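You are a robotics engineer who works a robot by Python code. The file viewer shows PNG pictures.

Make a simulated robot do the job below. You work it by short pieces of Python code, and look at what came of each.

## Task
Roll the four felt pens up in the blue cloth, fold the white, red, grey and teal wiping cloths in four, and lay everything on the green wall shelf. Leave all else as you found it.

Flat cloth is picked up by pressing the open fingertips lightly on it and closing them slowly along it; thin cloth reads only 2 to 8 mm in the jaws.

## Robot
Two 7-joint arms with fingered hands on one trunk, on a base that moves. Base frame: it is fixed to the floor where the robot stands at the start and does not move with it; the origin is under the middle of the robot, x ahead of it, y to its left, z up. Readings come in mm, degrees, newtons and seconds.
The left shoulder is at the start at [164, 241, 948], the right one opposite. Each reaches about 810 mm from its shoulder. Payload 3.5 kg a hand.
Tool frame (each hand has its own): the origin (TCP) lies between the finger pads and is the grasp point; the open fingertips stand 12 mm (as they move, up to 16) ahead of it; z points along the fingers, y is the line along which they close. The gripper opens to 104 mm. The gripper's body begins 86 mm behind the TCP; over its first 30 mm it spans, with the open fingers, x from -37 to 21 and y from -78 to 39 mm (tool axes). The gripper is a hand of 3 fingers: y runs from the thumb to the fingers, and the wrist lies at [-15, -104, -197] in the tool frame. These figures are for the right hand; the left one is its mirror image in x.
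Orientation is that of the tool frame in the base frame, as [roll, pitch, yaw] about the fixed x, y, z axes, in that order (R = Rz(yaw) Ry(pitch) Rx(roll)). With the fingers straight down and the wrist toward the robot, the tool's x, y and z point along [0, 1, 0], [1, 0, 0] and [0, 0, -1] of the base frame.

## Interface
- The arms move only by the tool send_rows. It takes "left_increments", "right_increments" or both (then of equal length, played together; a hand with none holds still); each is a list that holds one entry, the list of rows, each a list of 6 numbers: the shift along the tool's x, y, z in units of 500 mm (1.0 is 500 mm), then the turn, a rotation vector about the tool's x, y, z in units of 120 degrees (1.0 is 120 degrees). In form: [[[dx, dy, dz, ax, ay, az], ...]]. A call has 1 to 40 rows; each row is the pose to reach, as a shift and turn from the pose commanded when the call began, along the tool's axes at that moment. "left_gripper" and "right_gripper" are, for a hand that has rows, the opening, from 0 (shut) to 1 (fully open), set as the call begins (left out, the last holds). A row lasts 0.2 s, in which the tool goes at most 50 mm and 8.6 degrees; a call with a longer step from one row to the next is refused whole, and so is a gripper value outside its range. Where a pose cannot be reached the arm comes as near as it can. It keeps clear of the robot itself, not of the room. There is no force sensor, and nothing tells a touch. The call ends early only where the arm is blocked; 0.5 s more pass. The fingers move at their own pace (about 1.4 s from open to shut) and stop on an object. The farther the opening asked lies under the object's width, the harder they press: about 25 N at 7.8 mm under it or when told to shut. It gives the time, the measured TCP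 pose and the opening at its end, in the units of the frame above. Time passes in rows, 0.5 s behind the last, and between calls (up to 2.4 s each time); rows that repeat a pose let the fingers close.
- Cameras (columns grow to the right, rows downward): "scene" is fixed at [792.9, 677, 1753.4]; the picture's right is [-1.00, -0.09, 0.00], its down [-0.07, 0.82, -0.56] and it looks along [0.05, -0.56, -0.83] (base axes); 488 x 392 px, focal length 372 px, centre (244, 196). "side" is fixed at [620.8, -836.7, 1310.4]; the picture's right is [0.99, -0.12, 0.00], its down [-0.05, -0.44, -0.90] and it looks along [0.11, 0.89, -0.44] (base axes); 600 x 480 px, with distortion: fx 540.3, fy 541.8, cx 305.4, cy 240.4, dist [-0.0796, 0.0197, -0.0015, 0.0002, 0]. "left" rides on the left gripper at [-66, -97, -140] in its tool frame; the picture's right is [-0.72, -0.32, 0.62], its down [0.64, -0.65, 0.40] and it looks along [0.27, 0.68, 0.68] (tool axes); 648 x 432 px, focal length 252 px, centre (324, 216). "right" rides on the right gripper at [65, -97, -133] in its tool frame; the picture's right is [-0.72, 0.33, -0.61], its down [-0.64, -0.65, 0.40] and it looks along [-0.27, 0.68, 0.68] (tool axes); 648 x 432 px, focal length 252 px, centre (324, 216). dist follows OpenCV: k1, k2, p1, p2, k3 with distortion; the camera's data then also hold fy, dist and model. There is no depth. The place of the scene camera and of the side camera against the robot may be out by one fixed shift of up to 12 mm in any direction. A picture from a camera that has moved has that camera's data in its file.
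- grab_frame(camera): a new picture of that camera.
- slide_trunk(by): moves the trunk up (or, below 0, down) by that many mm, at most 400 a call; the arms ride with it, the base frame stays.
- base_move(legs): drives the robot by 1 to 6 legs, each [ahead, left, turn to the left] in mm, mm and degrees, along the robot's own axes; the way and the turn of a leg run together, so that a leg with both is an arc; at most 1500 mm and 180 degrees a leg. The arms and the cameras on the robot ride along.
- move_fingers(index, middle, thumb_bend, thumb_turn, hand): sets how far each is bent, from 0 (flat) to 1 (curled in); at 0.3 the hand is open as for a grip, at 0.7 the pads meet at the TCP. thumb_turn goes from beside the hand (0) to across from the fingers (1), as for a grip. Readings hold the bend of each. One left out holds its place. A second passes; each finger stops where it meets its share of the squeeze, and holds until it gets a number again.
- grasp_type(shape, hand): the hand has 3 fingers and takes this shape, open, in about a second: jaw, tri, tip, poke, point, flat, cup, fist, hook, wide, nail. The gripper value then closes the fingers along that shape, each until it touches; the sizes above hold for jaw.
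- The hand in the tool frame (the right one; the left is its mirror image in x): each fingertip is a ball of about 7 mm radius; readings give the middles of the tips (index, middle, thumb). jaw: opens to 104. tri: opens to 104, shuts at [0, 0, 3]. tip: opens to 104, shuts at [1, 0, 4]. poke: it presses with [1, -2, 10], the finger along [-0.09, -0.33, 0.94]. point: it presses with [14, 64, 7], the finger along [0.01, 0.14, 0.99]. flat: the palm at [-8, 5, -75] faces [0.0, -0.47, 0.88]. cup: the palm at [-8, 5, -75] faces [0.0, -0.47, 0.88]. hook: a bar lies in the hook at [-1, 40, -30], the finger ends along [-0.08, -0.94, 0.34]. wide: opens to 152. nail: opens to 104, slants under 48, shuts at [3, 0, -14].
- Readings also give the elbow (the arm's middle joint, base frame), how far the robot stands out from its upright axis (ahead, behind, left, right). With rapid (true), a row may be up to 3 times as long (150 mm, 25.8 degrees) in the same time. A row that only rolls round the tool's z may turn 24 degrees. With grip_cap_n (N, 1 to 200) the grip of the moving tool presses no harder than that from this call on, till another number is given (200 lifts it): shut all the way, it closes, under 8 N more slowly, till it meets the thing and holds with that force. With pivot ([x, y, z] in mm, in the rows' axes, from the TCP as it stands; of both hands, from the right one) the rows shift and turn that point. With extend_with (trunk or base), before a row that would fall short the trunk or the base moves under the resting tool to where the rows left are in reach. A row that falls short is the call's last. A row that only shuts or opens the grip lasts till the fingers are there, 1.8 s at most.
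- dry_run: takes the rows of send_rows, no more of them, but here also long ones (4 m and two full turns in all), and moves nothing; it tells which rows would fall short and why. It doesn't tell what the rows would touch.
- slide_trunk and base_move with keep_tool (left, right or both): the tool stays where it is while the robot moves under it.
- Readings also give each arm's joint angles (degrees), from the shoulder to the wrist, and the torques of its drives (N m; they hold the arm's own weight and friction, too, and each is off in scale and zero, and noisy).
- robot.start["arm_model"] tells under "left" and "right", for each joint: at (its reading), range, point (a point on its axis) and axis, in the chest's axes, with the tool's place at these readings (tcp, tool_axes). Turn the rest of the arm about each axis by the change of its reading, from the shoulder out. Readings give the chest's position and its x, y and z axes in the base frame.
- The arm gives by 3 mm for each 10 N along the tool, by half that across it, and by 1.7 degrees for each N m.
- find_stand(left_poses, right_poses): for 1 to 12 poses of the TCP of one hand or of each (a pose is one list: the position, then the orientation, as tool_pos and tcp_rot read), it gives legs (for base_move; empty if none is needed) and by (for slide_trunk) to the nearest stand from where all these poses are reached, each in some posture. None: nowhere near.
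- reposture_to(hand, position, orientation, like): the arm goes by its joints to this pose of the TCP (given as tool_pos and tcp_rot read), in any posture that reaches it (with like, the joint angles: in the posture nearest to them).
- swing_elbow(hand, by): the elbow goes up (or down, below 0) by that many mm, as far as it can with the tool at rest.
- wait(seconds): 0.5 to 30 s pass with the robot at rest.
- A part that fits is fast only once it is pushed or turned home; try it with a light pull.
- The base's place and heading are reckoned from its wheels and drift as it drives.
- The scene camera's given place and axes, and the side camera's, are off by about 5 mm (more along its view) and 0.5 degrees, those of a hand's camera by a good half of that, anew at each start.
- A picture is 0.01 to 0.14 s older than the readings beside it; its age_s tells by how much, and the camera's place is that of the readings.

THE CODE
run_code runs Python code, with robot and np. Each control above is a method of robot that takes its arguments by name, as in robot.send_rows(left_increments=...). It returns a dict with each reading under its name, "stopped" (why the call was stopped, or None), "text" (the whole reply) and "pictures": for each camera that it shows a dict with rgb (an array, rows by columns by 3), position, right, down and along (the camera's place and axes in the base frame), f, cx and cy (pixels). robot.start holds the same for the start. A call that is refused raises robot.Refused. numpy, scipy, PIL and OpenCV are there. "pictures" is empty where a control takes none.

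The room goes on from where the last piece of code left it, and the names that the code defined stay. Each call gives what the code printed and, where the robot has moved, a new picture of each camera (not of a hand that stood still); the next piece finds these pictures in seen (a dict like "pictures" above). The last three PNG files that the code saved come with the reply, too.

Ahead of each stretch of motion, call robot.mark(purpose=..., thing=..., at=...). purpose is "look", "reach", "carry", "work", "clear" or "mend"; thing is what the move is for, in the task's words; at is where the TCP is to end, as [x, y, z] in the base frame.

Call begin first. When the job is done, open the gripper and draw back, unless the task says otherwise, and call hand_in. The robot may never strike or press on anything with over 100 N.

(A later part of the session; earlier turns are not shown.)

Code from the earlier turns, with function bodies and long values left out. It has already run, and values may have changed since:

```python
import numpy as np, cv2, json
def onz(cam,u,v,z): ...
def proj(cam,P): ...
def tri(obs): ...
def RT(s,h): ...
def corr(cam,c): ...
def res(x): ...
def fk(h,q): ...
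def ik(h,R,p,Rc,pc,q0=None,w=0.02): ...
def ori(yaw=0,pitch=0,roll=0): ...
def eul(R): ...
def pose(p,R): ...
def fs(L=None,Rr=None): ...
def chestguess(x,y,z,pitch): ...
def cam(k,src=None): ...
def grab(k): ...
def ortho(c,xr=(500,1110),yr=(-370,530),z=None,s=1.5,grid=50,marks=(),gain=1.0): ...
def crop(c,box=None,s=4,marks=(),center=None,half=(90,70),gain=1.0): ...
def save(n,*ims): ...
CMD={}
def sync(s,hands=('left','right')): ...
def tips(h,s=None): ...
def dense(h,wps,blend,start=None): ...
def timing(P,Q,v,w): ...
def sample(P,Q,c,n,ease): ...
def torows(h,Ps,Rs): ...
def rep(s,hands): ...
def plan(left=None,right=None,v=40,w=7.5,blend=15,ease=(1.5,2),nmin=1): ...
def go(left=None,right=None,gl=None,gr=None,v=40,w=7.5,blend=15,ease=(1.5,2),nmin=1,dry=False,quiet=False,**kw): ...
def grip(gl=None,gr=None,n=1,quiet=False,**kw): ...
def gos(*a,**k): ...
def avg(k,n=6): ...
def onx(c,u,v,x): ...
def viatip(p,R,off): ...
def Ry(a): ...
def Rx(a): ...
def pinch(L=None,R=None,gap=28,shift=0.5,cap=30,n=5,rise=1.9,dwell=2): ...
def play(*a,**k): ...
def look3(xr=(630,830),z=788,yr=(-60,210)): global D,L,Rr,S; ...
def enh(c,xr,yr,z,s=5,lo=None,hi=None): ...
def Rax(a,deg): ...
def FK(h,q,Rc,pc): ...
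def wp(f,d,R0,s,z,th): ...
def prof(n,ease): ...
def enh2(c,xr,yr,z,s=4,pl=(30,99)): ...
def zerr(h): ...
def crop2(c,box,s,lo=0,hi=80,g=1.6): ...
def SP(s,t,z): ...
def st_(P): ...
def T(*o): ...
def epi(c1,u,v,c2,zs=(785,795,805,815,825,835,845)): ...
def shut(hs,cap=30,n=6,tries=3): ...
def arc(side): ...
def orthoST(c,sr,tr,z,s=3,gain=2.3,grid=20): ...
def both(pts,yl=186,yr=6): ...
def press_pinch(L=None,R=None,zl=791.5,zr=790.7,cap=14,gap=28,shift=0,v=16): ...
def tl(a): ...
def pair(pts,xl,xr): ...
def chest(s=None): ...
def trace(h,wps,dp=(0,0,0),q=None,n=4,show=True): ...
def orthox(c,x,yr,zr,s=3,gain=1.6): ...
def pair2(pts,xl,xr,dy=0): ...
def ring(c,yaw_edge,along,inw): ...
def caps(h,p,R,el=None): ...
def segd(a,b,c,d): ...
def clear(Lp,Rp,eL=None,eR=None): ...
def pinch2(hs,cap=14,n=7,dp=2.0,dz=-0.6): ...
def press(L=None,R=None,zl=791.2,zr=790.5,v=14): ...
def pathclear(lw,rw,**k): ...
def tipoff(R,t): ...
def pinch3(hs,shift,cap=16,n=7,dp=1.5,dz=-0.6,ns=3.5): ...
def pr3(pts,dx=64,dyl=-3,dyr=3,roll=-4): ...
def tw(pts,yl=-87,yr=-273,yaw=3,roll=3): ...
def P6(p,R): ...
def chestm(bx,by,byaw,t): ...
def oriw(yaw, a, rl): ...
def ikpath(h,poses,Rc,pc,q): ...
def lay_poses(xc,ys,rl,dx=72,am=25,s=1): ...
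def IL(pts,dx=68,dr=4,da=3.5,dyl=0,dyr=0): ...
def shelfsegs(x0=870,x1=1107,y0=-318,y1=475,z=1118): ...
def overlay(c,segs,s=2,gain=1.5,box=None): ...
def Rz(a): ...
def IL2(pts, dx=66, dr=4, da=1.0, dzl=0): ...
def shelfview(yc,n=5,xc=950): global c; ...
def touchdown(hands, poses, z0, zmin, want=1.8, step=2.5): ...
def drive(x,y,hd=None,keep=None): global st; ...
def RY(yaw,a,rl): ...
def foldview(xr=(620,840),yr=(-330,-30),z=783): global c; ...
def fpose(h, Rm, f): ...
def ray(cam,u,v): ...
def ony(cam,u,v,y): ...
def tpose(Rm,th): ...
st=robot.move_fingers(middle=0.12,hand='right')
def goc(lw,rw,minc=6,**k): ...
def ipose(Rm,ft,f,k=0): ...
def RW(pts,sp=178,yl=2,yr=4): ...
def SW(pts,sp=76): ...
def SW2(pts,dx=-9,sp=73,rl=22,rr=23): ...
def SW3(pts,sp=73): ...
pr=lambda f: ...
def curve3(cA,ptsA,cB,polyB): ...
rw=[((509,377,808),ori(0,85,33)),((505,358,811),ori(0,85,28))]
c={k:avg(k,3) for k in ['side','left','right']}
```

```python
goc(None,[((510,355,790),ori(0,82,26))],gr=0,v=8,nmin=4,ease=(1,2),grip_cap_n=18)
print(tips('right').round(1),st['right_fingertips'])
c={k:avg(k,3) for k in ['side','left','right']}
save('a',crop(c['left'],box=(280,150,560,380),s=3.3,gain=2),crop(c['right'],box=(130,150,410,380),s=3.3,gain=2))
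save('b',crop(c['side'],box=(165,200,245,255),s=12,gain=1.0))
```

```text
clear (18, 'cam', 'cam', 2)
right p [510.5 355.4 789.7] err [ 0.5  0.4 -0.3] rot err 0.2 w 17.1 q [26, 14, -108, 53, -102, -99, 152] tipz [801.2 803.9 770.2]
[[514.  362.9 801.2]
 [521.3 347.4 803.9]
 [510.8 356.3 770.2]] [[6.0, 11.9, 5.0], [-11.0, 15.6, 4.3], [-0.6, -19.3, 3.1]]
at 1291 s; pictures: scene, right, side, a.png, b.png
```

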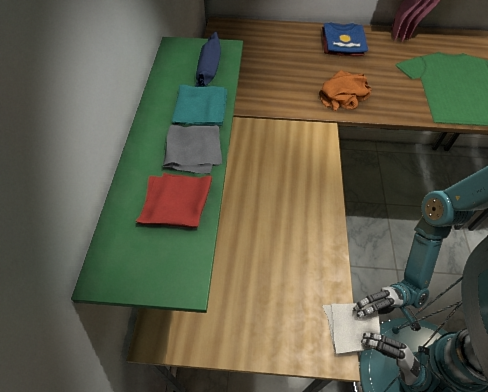

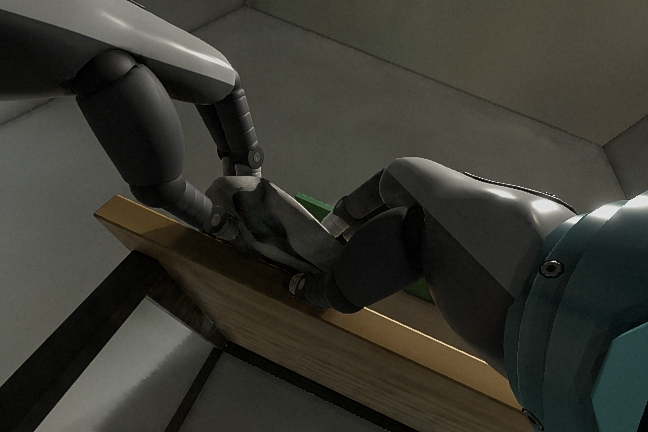

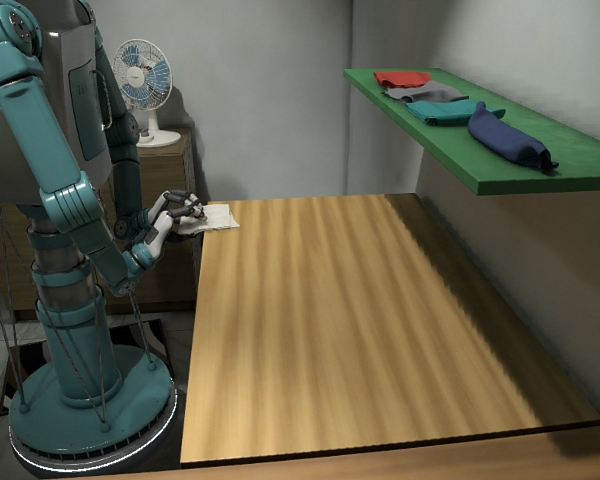

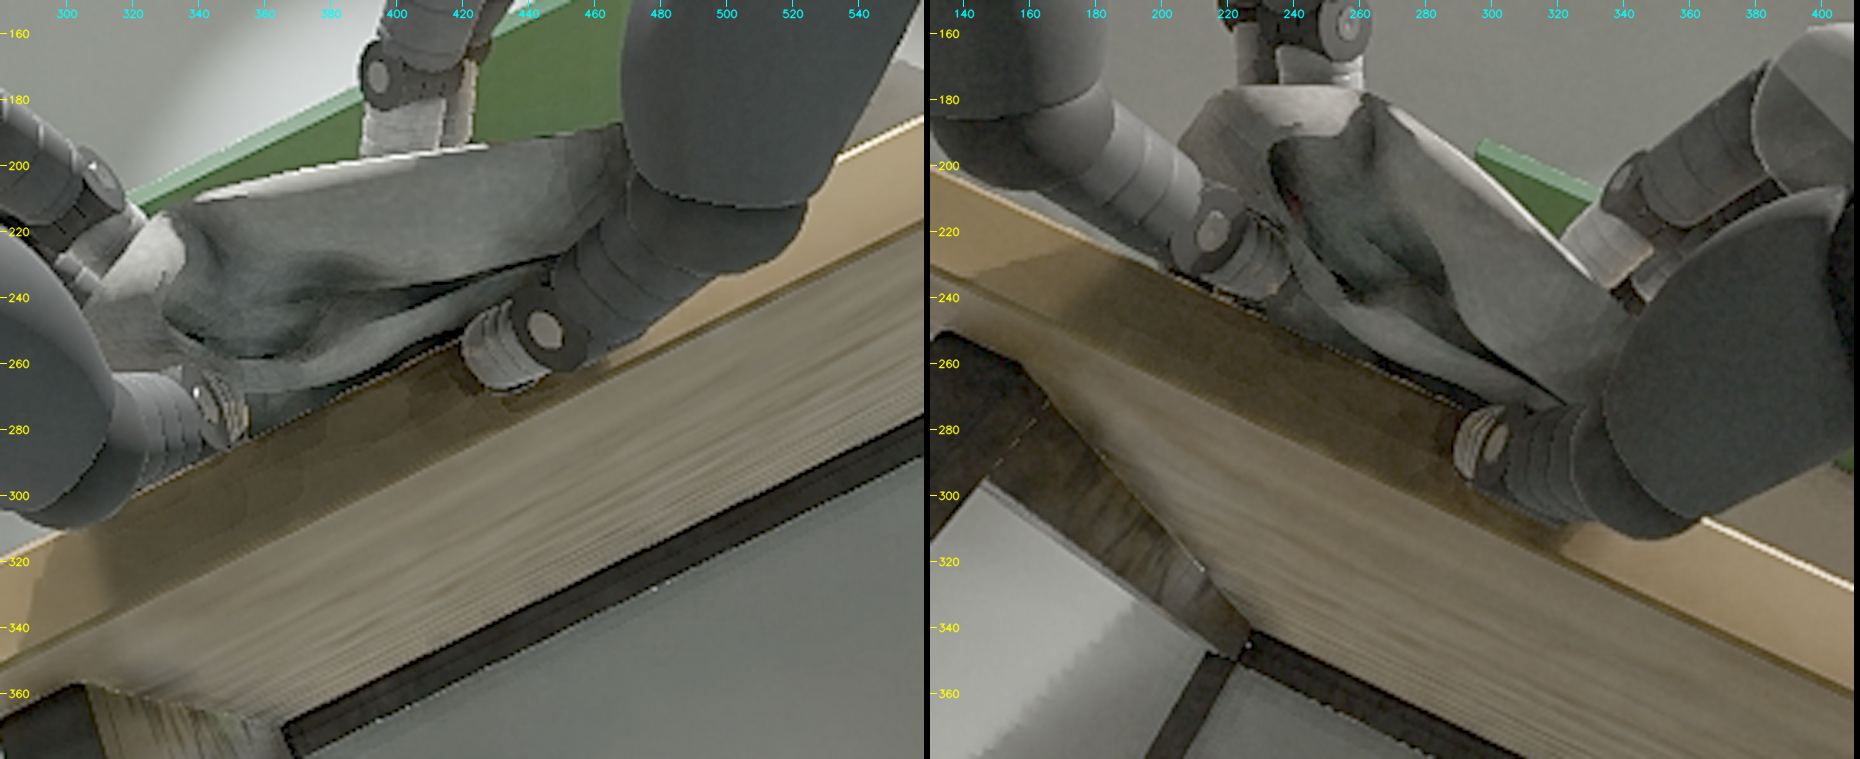

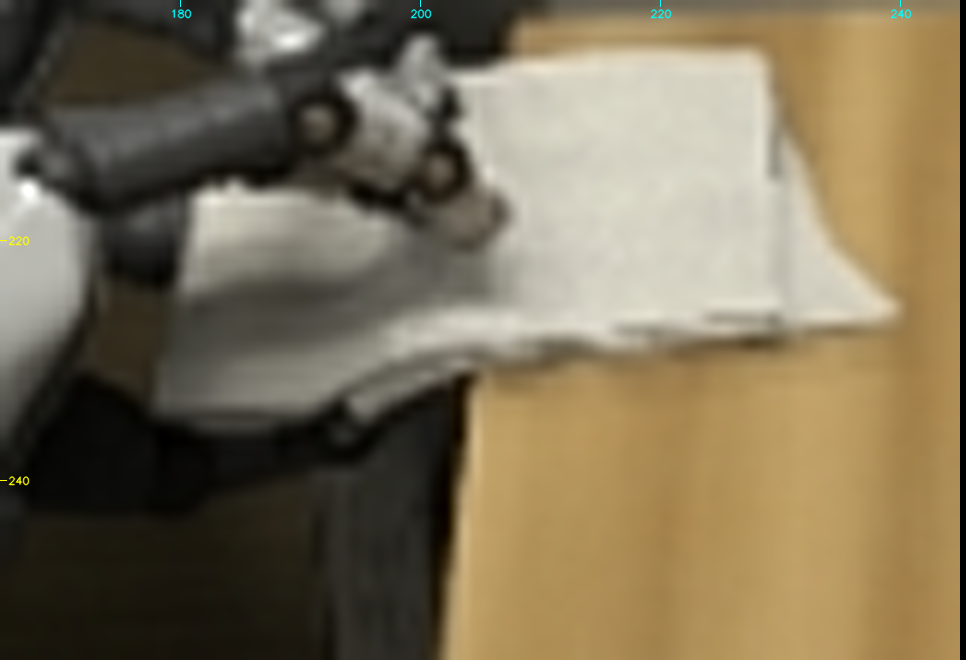

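```python
st=robot.wait(seconds=0.5)
print(st['left_gripper_width'],st['right_gripper_width'],st['left_fingertips'],st['right_fingertips'])
c={k:avg(k,3) for k in ['side','left','right']}
save('a',crop(c['left'],box=(280,150,560,380),s=3.3,gain=2),crop(c['right'],box=(130,150,410,380),s=3.3,gain=2))
save('b',crop(c['side'],box=(165,200,245,255),s=12,gain=1.0))
```

```text
5.0 0.0 [[-5.7, 8.2, 4.9], [10.5, 8.6, 4.0], [-0.9, -8.1, 1.6]] [[4.9, 3.5, 4.1], [-10.2, 4.8, 5.0], [-0.3, -12.3, 5.4]]
at 1293 s; pictures: scene, right, side, a.png, b.png
```

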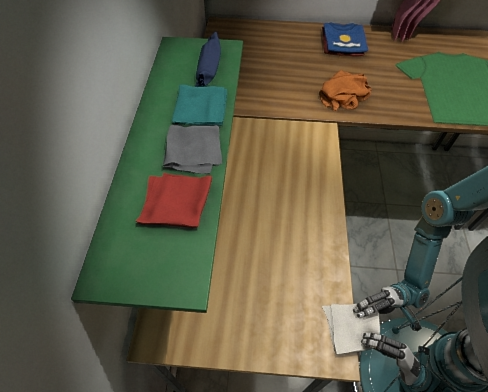

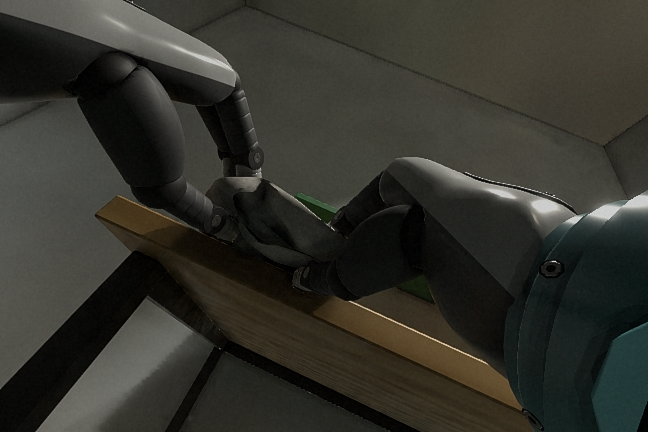

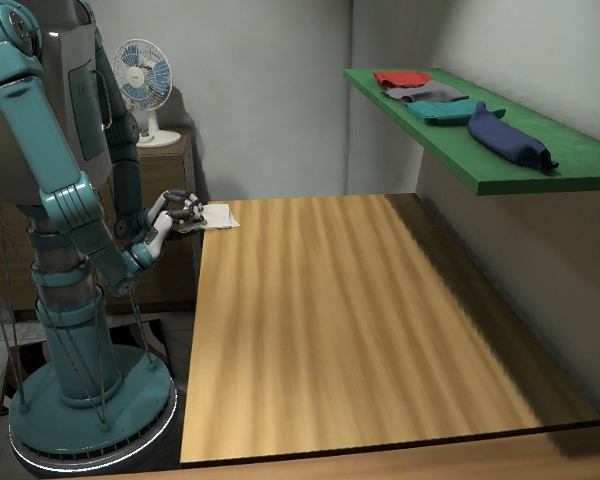

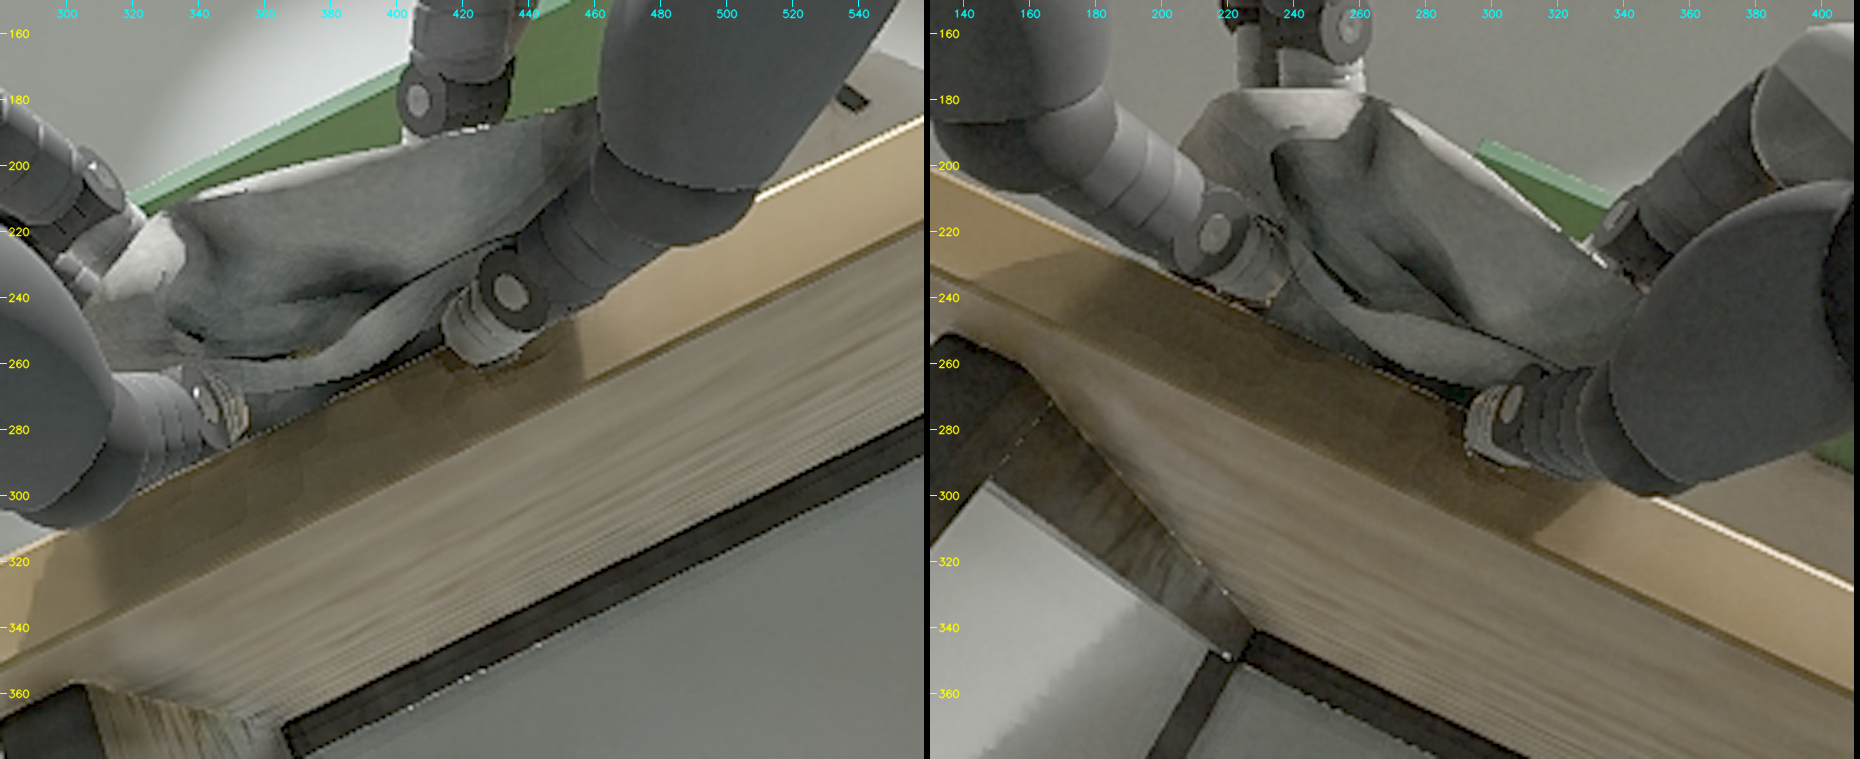

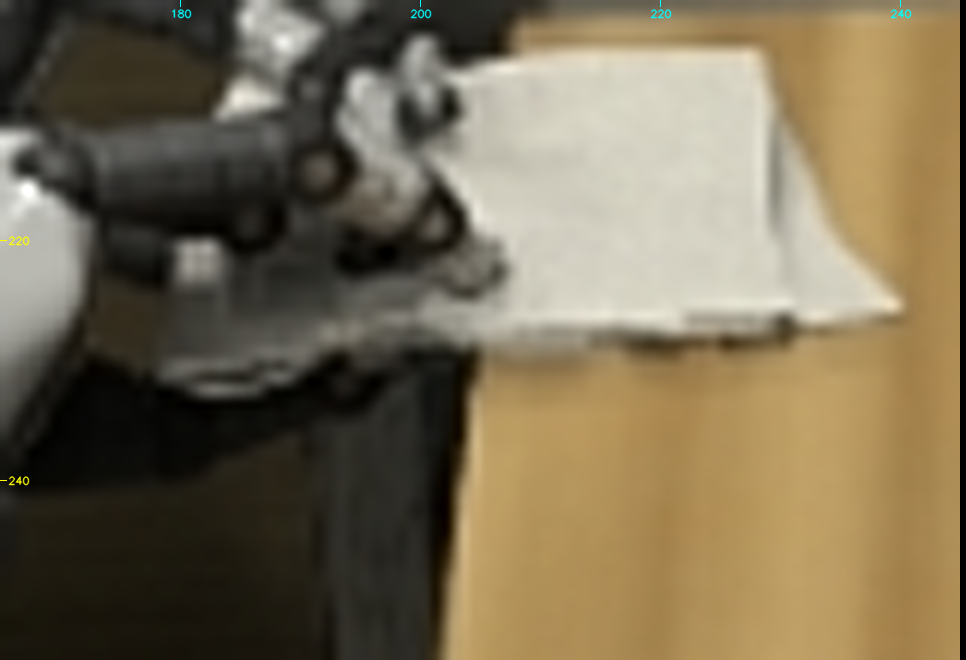

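```python
WW=lambda pts,sp=66:SW2(pts,dx=-10,sp=sp,rl=23,rr=26)
robot.mark(purpose='carry',thing='white wiping cloth',at=[575,425,930])
goc(*WW([(510,388,822,82),(540,390,877,80),(580,392,930,78)]),v=22)
c={k:avg(k,3) for k in ['scene','side','left','right']}
save('a',crop(c['left'],box=(260,130,590,432),s=2.8,gain=2),crop(c['right'],box=(60,130,390,432),s=2.8,gain=2))
save('b',crop(c['side'],center=(590,392,880),half=(50,45),s=9,gain=1.2),crop(c['scene'],center=(590,392,880),half=(45,45),s=9,gain=1.2))
```

```text
clear (18, 'cam', 'cam', 0)
left p [575.4 425.3 929.6] err [ 0.4  0.3 -0.4] rot err 0.4 w 5.0 q [32, 29, -92, 98, -98, -75, 126] tipz [937.1 936.3 921.4]
right p [586.3 359.7 929.5] err [ 1.3  0.7 -0.5] rot err 0.2 w 0.0 q [43, 32, -104, 97, -92, -81, 133] tipz [931.2 932.3 916.4]
at 1296 s; pictures: scene, right, left, side, a.png, b.png
```

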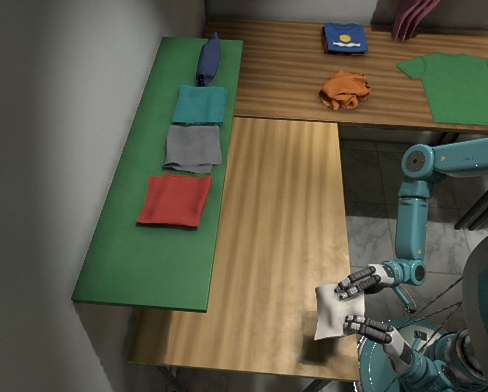

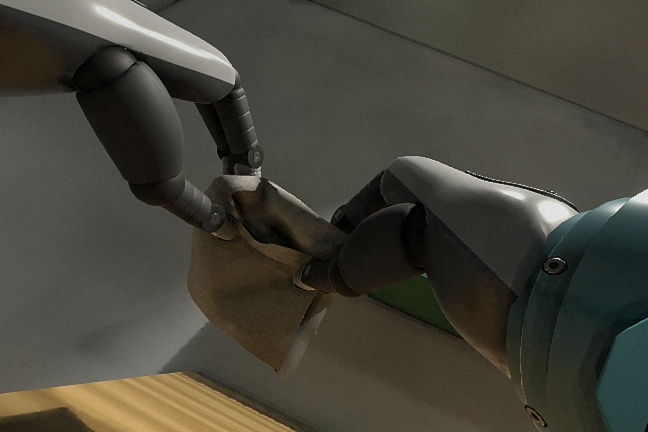

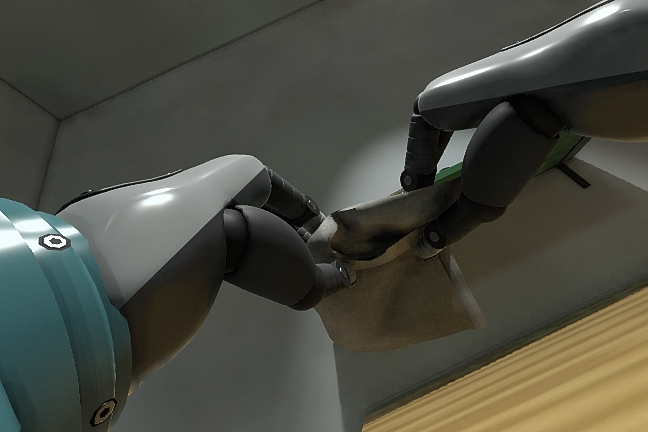

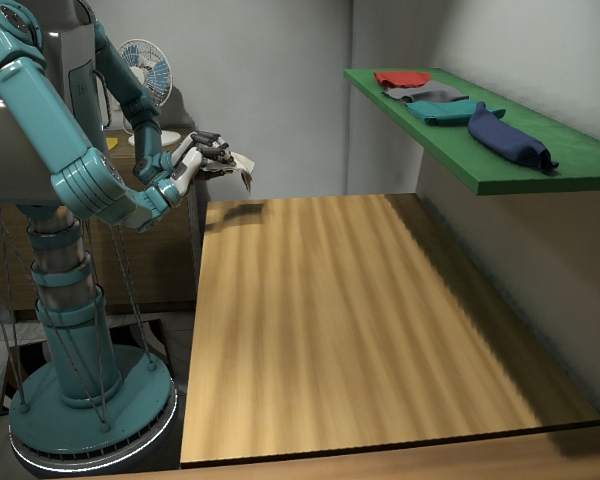

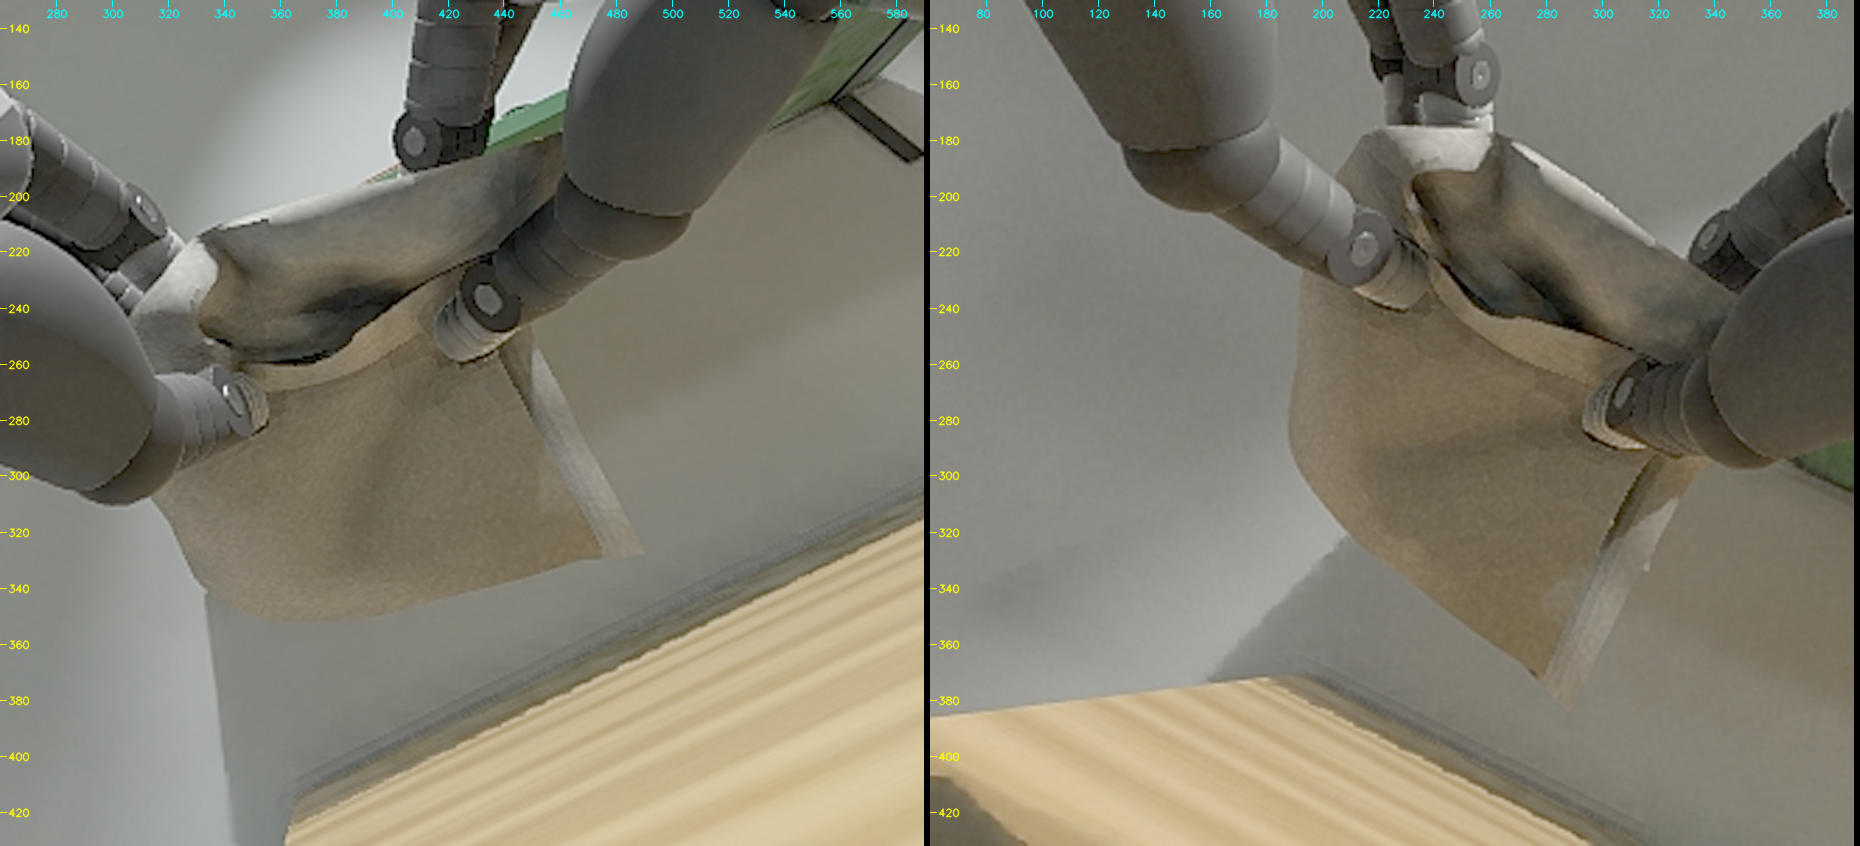

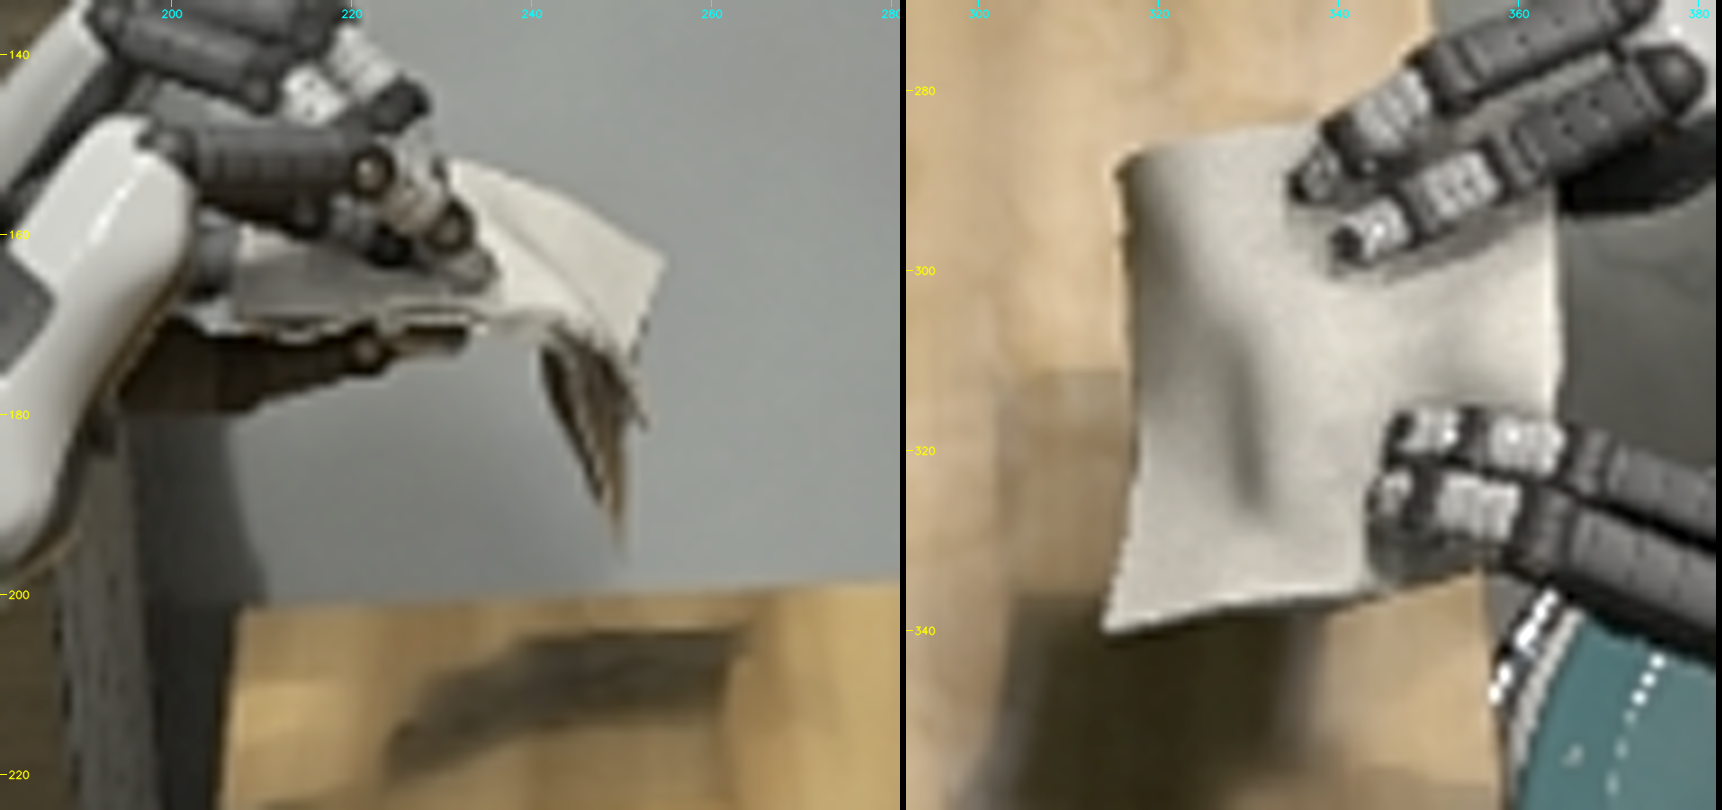

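```python
T((c['left'],490,328),(c['right'],287,383));T((c['scene'],314,340),(c['side'],255,163))
robot.mark(purpose='carry',thing='white wiping cloth',at=[920,418,1250])
goc(*WW([(690,398,1060,78),(760,402,1180,78),(780,403,1250,78)]),v=36,ease=(2,3))
drive(295,388,0)
c={k:avg(k,3) for k in ['scene','side','left','right']}
save('a',crop(c['left'],box=(160,130,590,432),s=2.2,gain=2),crop(c['right'],box=(60,130,490,432),s=2.2,gain=2))
save('b',crop(c['side'],center=(950,390,1190),half=(50,45),s=9,gain=1.3),crop(c['scene'],center=(950,390,1190),half=(70,60),s=7,gain=1.3))
```

```text
[624.7 346.  857.4] s,t,z [708.1  89.3 857.4] [0.7, 0.7]
[649.1 455.6 898.8] s,t,z [771.4 182.  898.8] [0.2, 0.2]
clear (19, 'cam', 'cam', 0)
left p [ 777.1  436.6 1248.8] err [ 2.1  0.6 -1.2] rot err 0.6 w 5.0 q [72, 31, -69, 107, -40, -48, 101] tipz [1256.3 1255.5 1241.2]
right p [ 785.6  370.7 1249.8] err [ 0.6  0.7 -0.2] rot err 0.2 w 0.0 q [84, 33, -84, 103, -43, -50, 116] tipz [1251.5 1252.6 1236.7]
base None [297.3, 388.4, 0.0] [923.8, 422.4, 1248.8] [932.5, 356.4, 1250.0]
at 1301 s; pictures: scene, right, left, side, a.png, b.png
```

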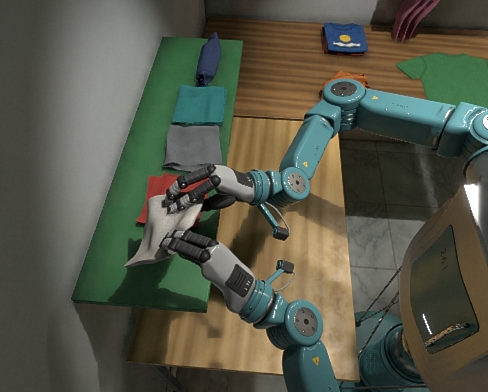

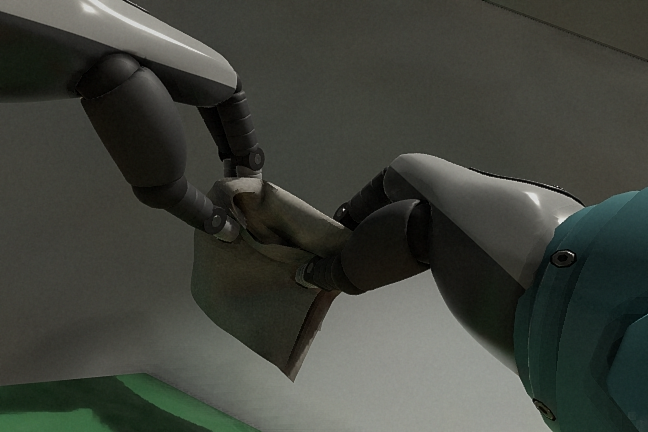

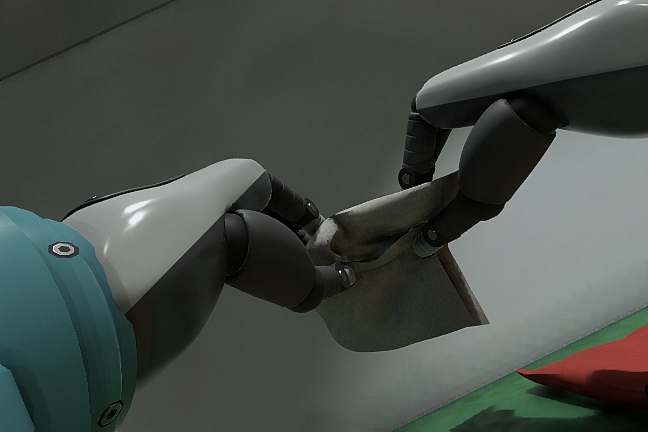

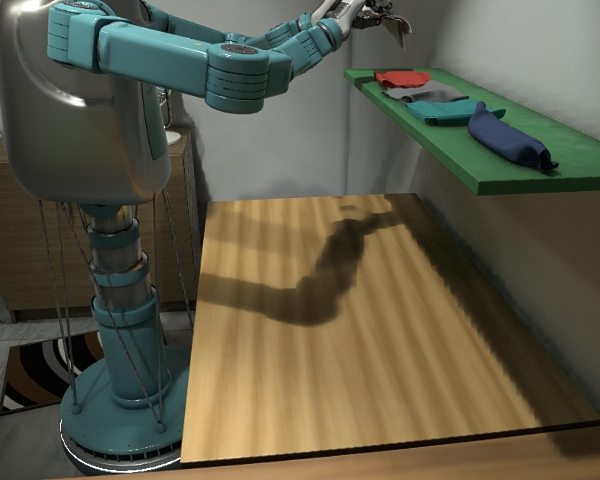

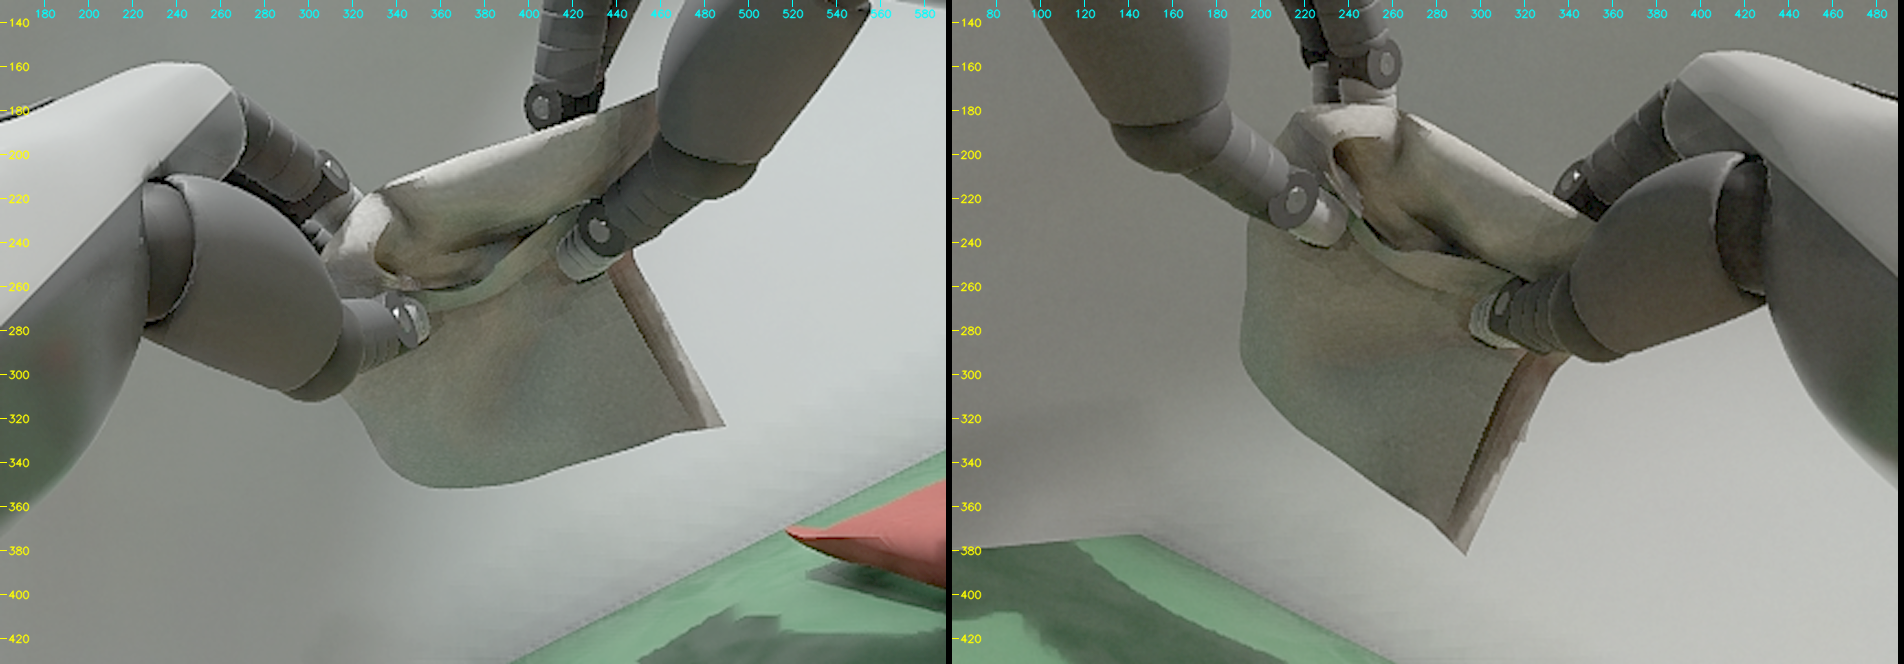

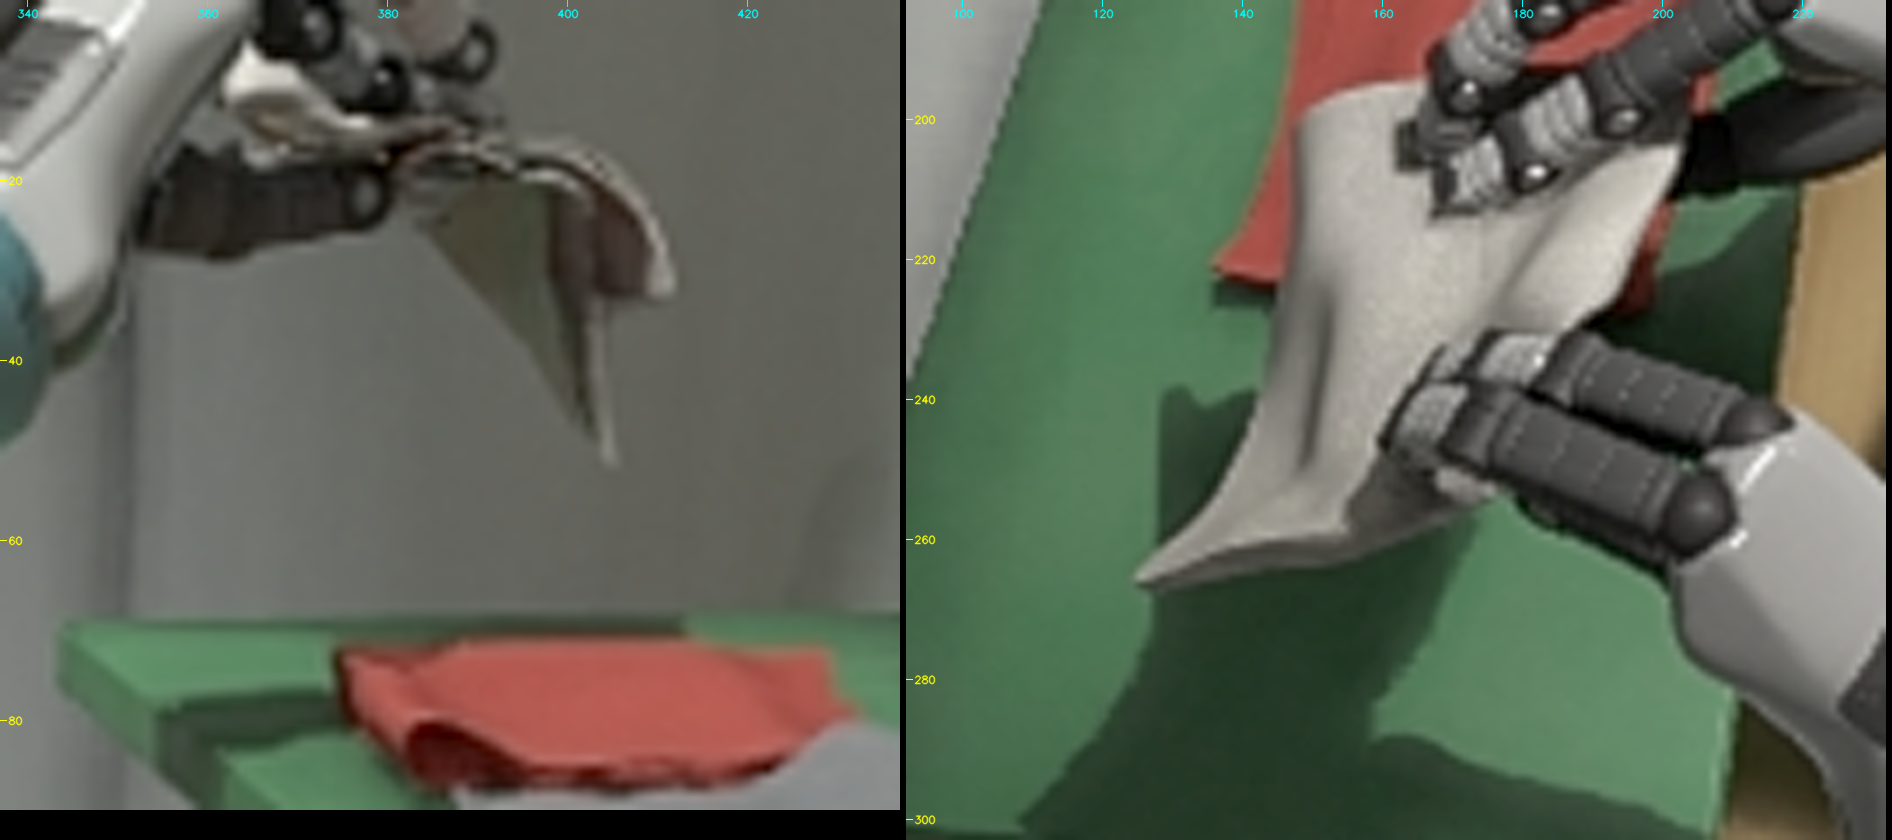

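```python
print(onz(c['right'],145,373,1121),onz(c['right'],60,379,1121),onz(c['left'],517,371,1138))
robot.mark(purpose='carry',thing='white wiping cloth',at=[943,427,1146])
goc(*WW([(1000,393,1232,78),(1025,394,1207,78)]),v=22,ease=(1.5,3),quiet=True)
goc(*WW([(1011,394,1192,76),(988,394,1173,68),(966,394,1157,57),(948,394,1146,46)]),v=13,w=5,ease=(1.5,3))
c={k:avg(k,3) for k in ['scene','side','left','right']}
save('a',crop(c['left'],box=(160,130,590,432),s=2.2,gain=2),crop(c['right'],box=(60,130,490,432),s=2.2,gain=2))
save('b',crop(c['side'],center=(950,390,1150),half=(50,45),s=9,gain=1.3),crop(c['scene'],center=(950,390,1150),half=(70,60),s=7,gain=1.3))
```

```text
[1115.7  481.2 1121. ] [ 991.7  483.3 1121. ] [1035.5  322.7 1138. ]
clear (18, 'cam', 'cam', 0)
clear (19, 'cam', 'cam', 0)
left p [ 943.3  426.9 1145.3] err [ 0.3 -0.1 -0.7] rot err 0.3 w 4.5 q [78, 32, -75, 104, -1, -52, 91] tipz [1149.6 1146.1 1138.9]
right p [ 953.3  360.6 1145.3] err [ 0.3 -0.4 -0.7] rot err 0.2 w 0.0 q [89, 31, -89, 99, -3, -47, 107] tipz [1146.4 1141.9 1133. ]
at 1307 s; pictures: scene, right, left, side, a.png, b.png
```

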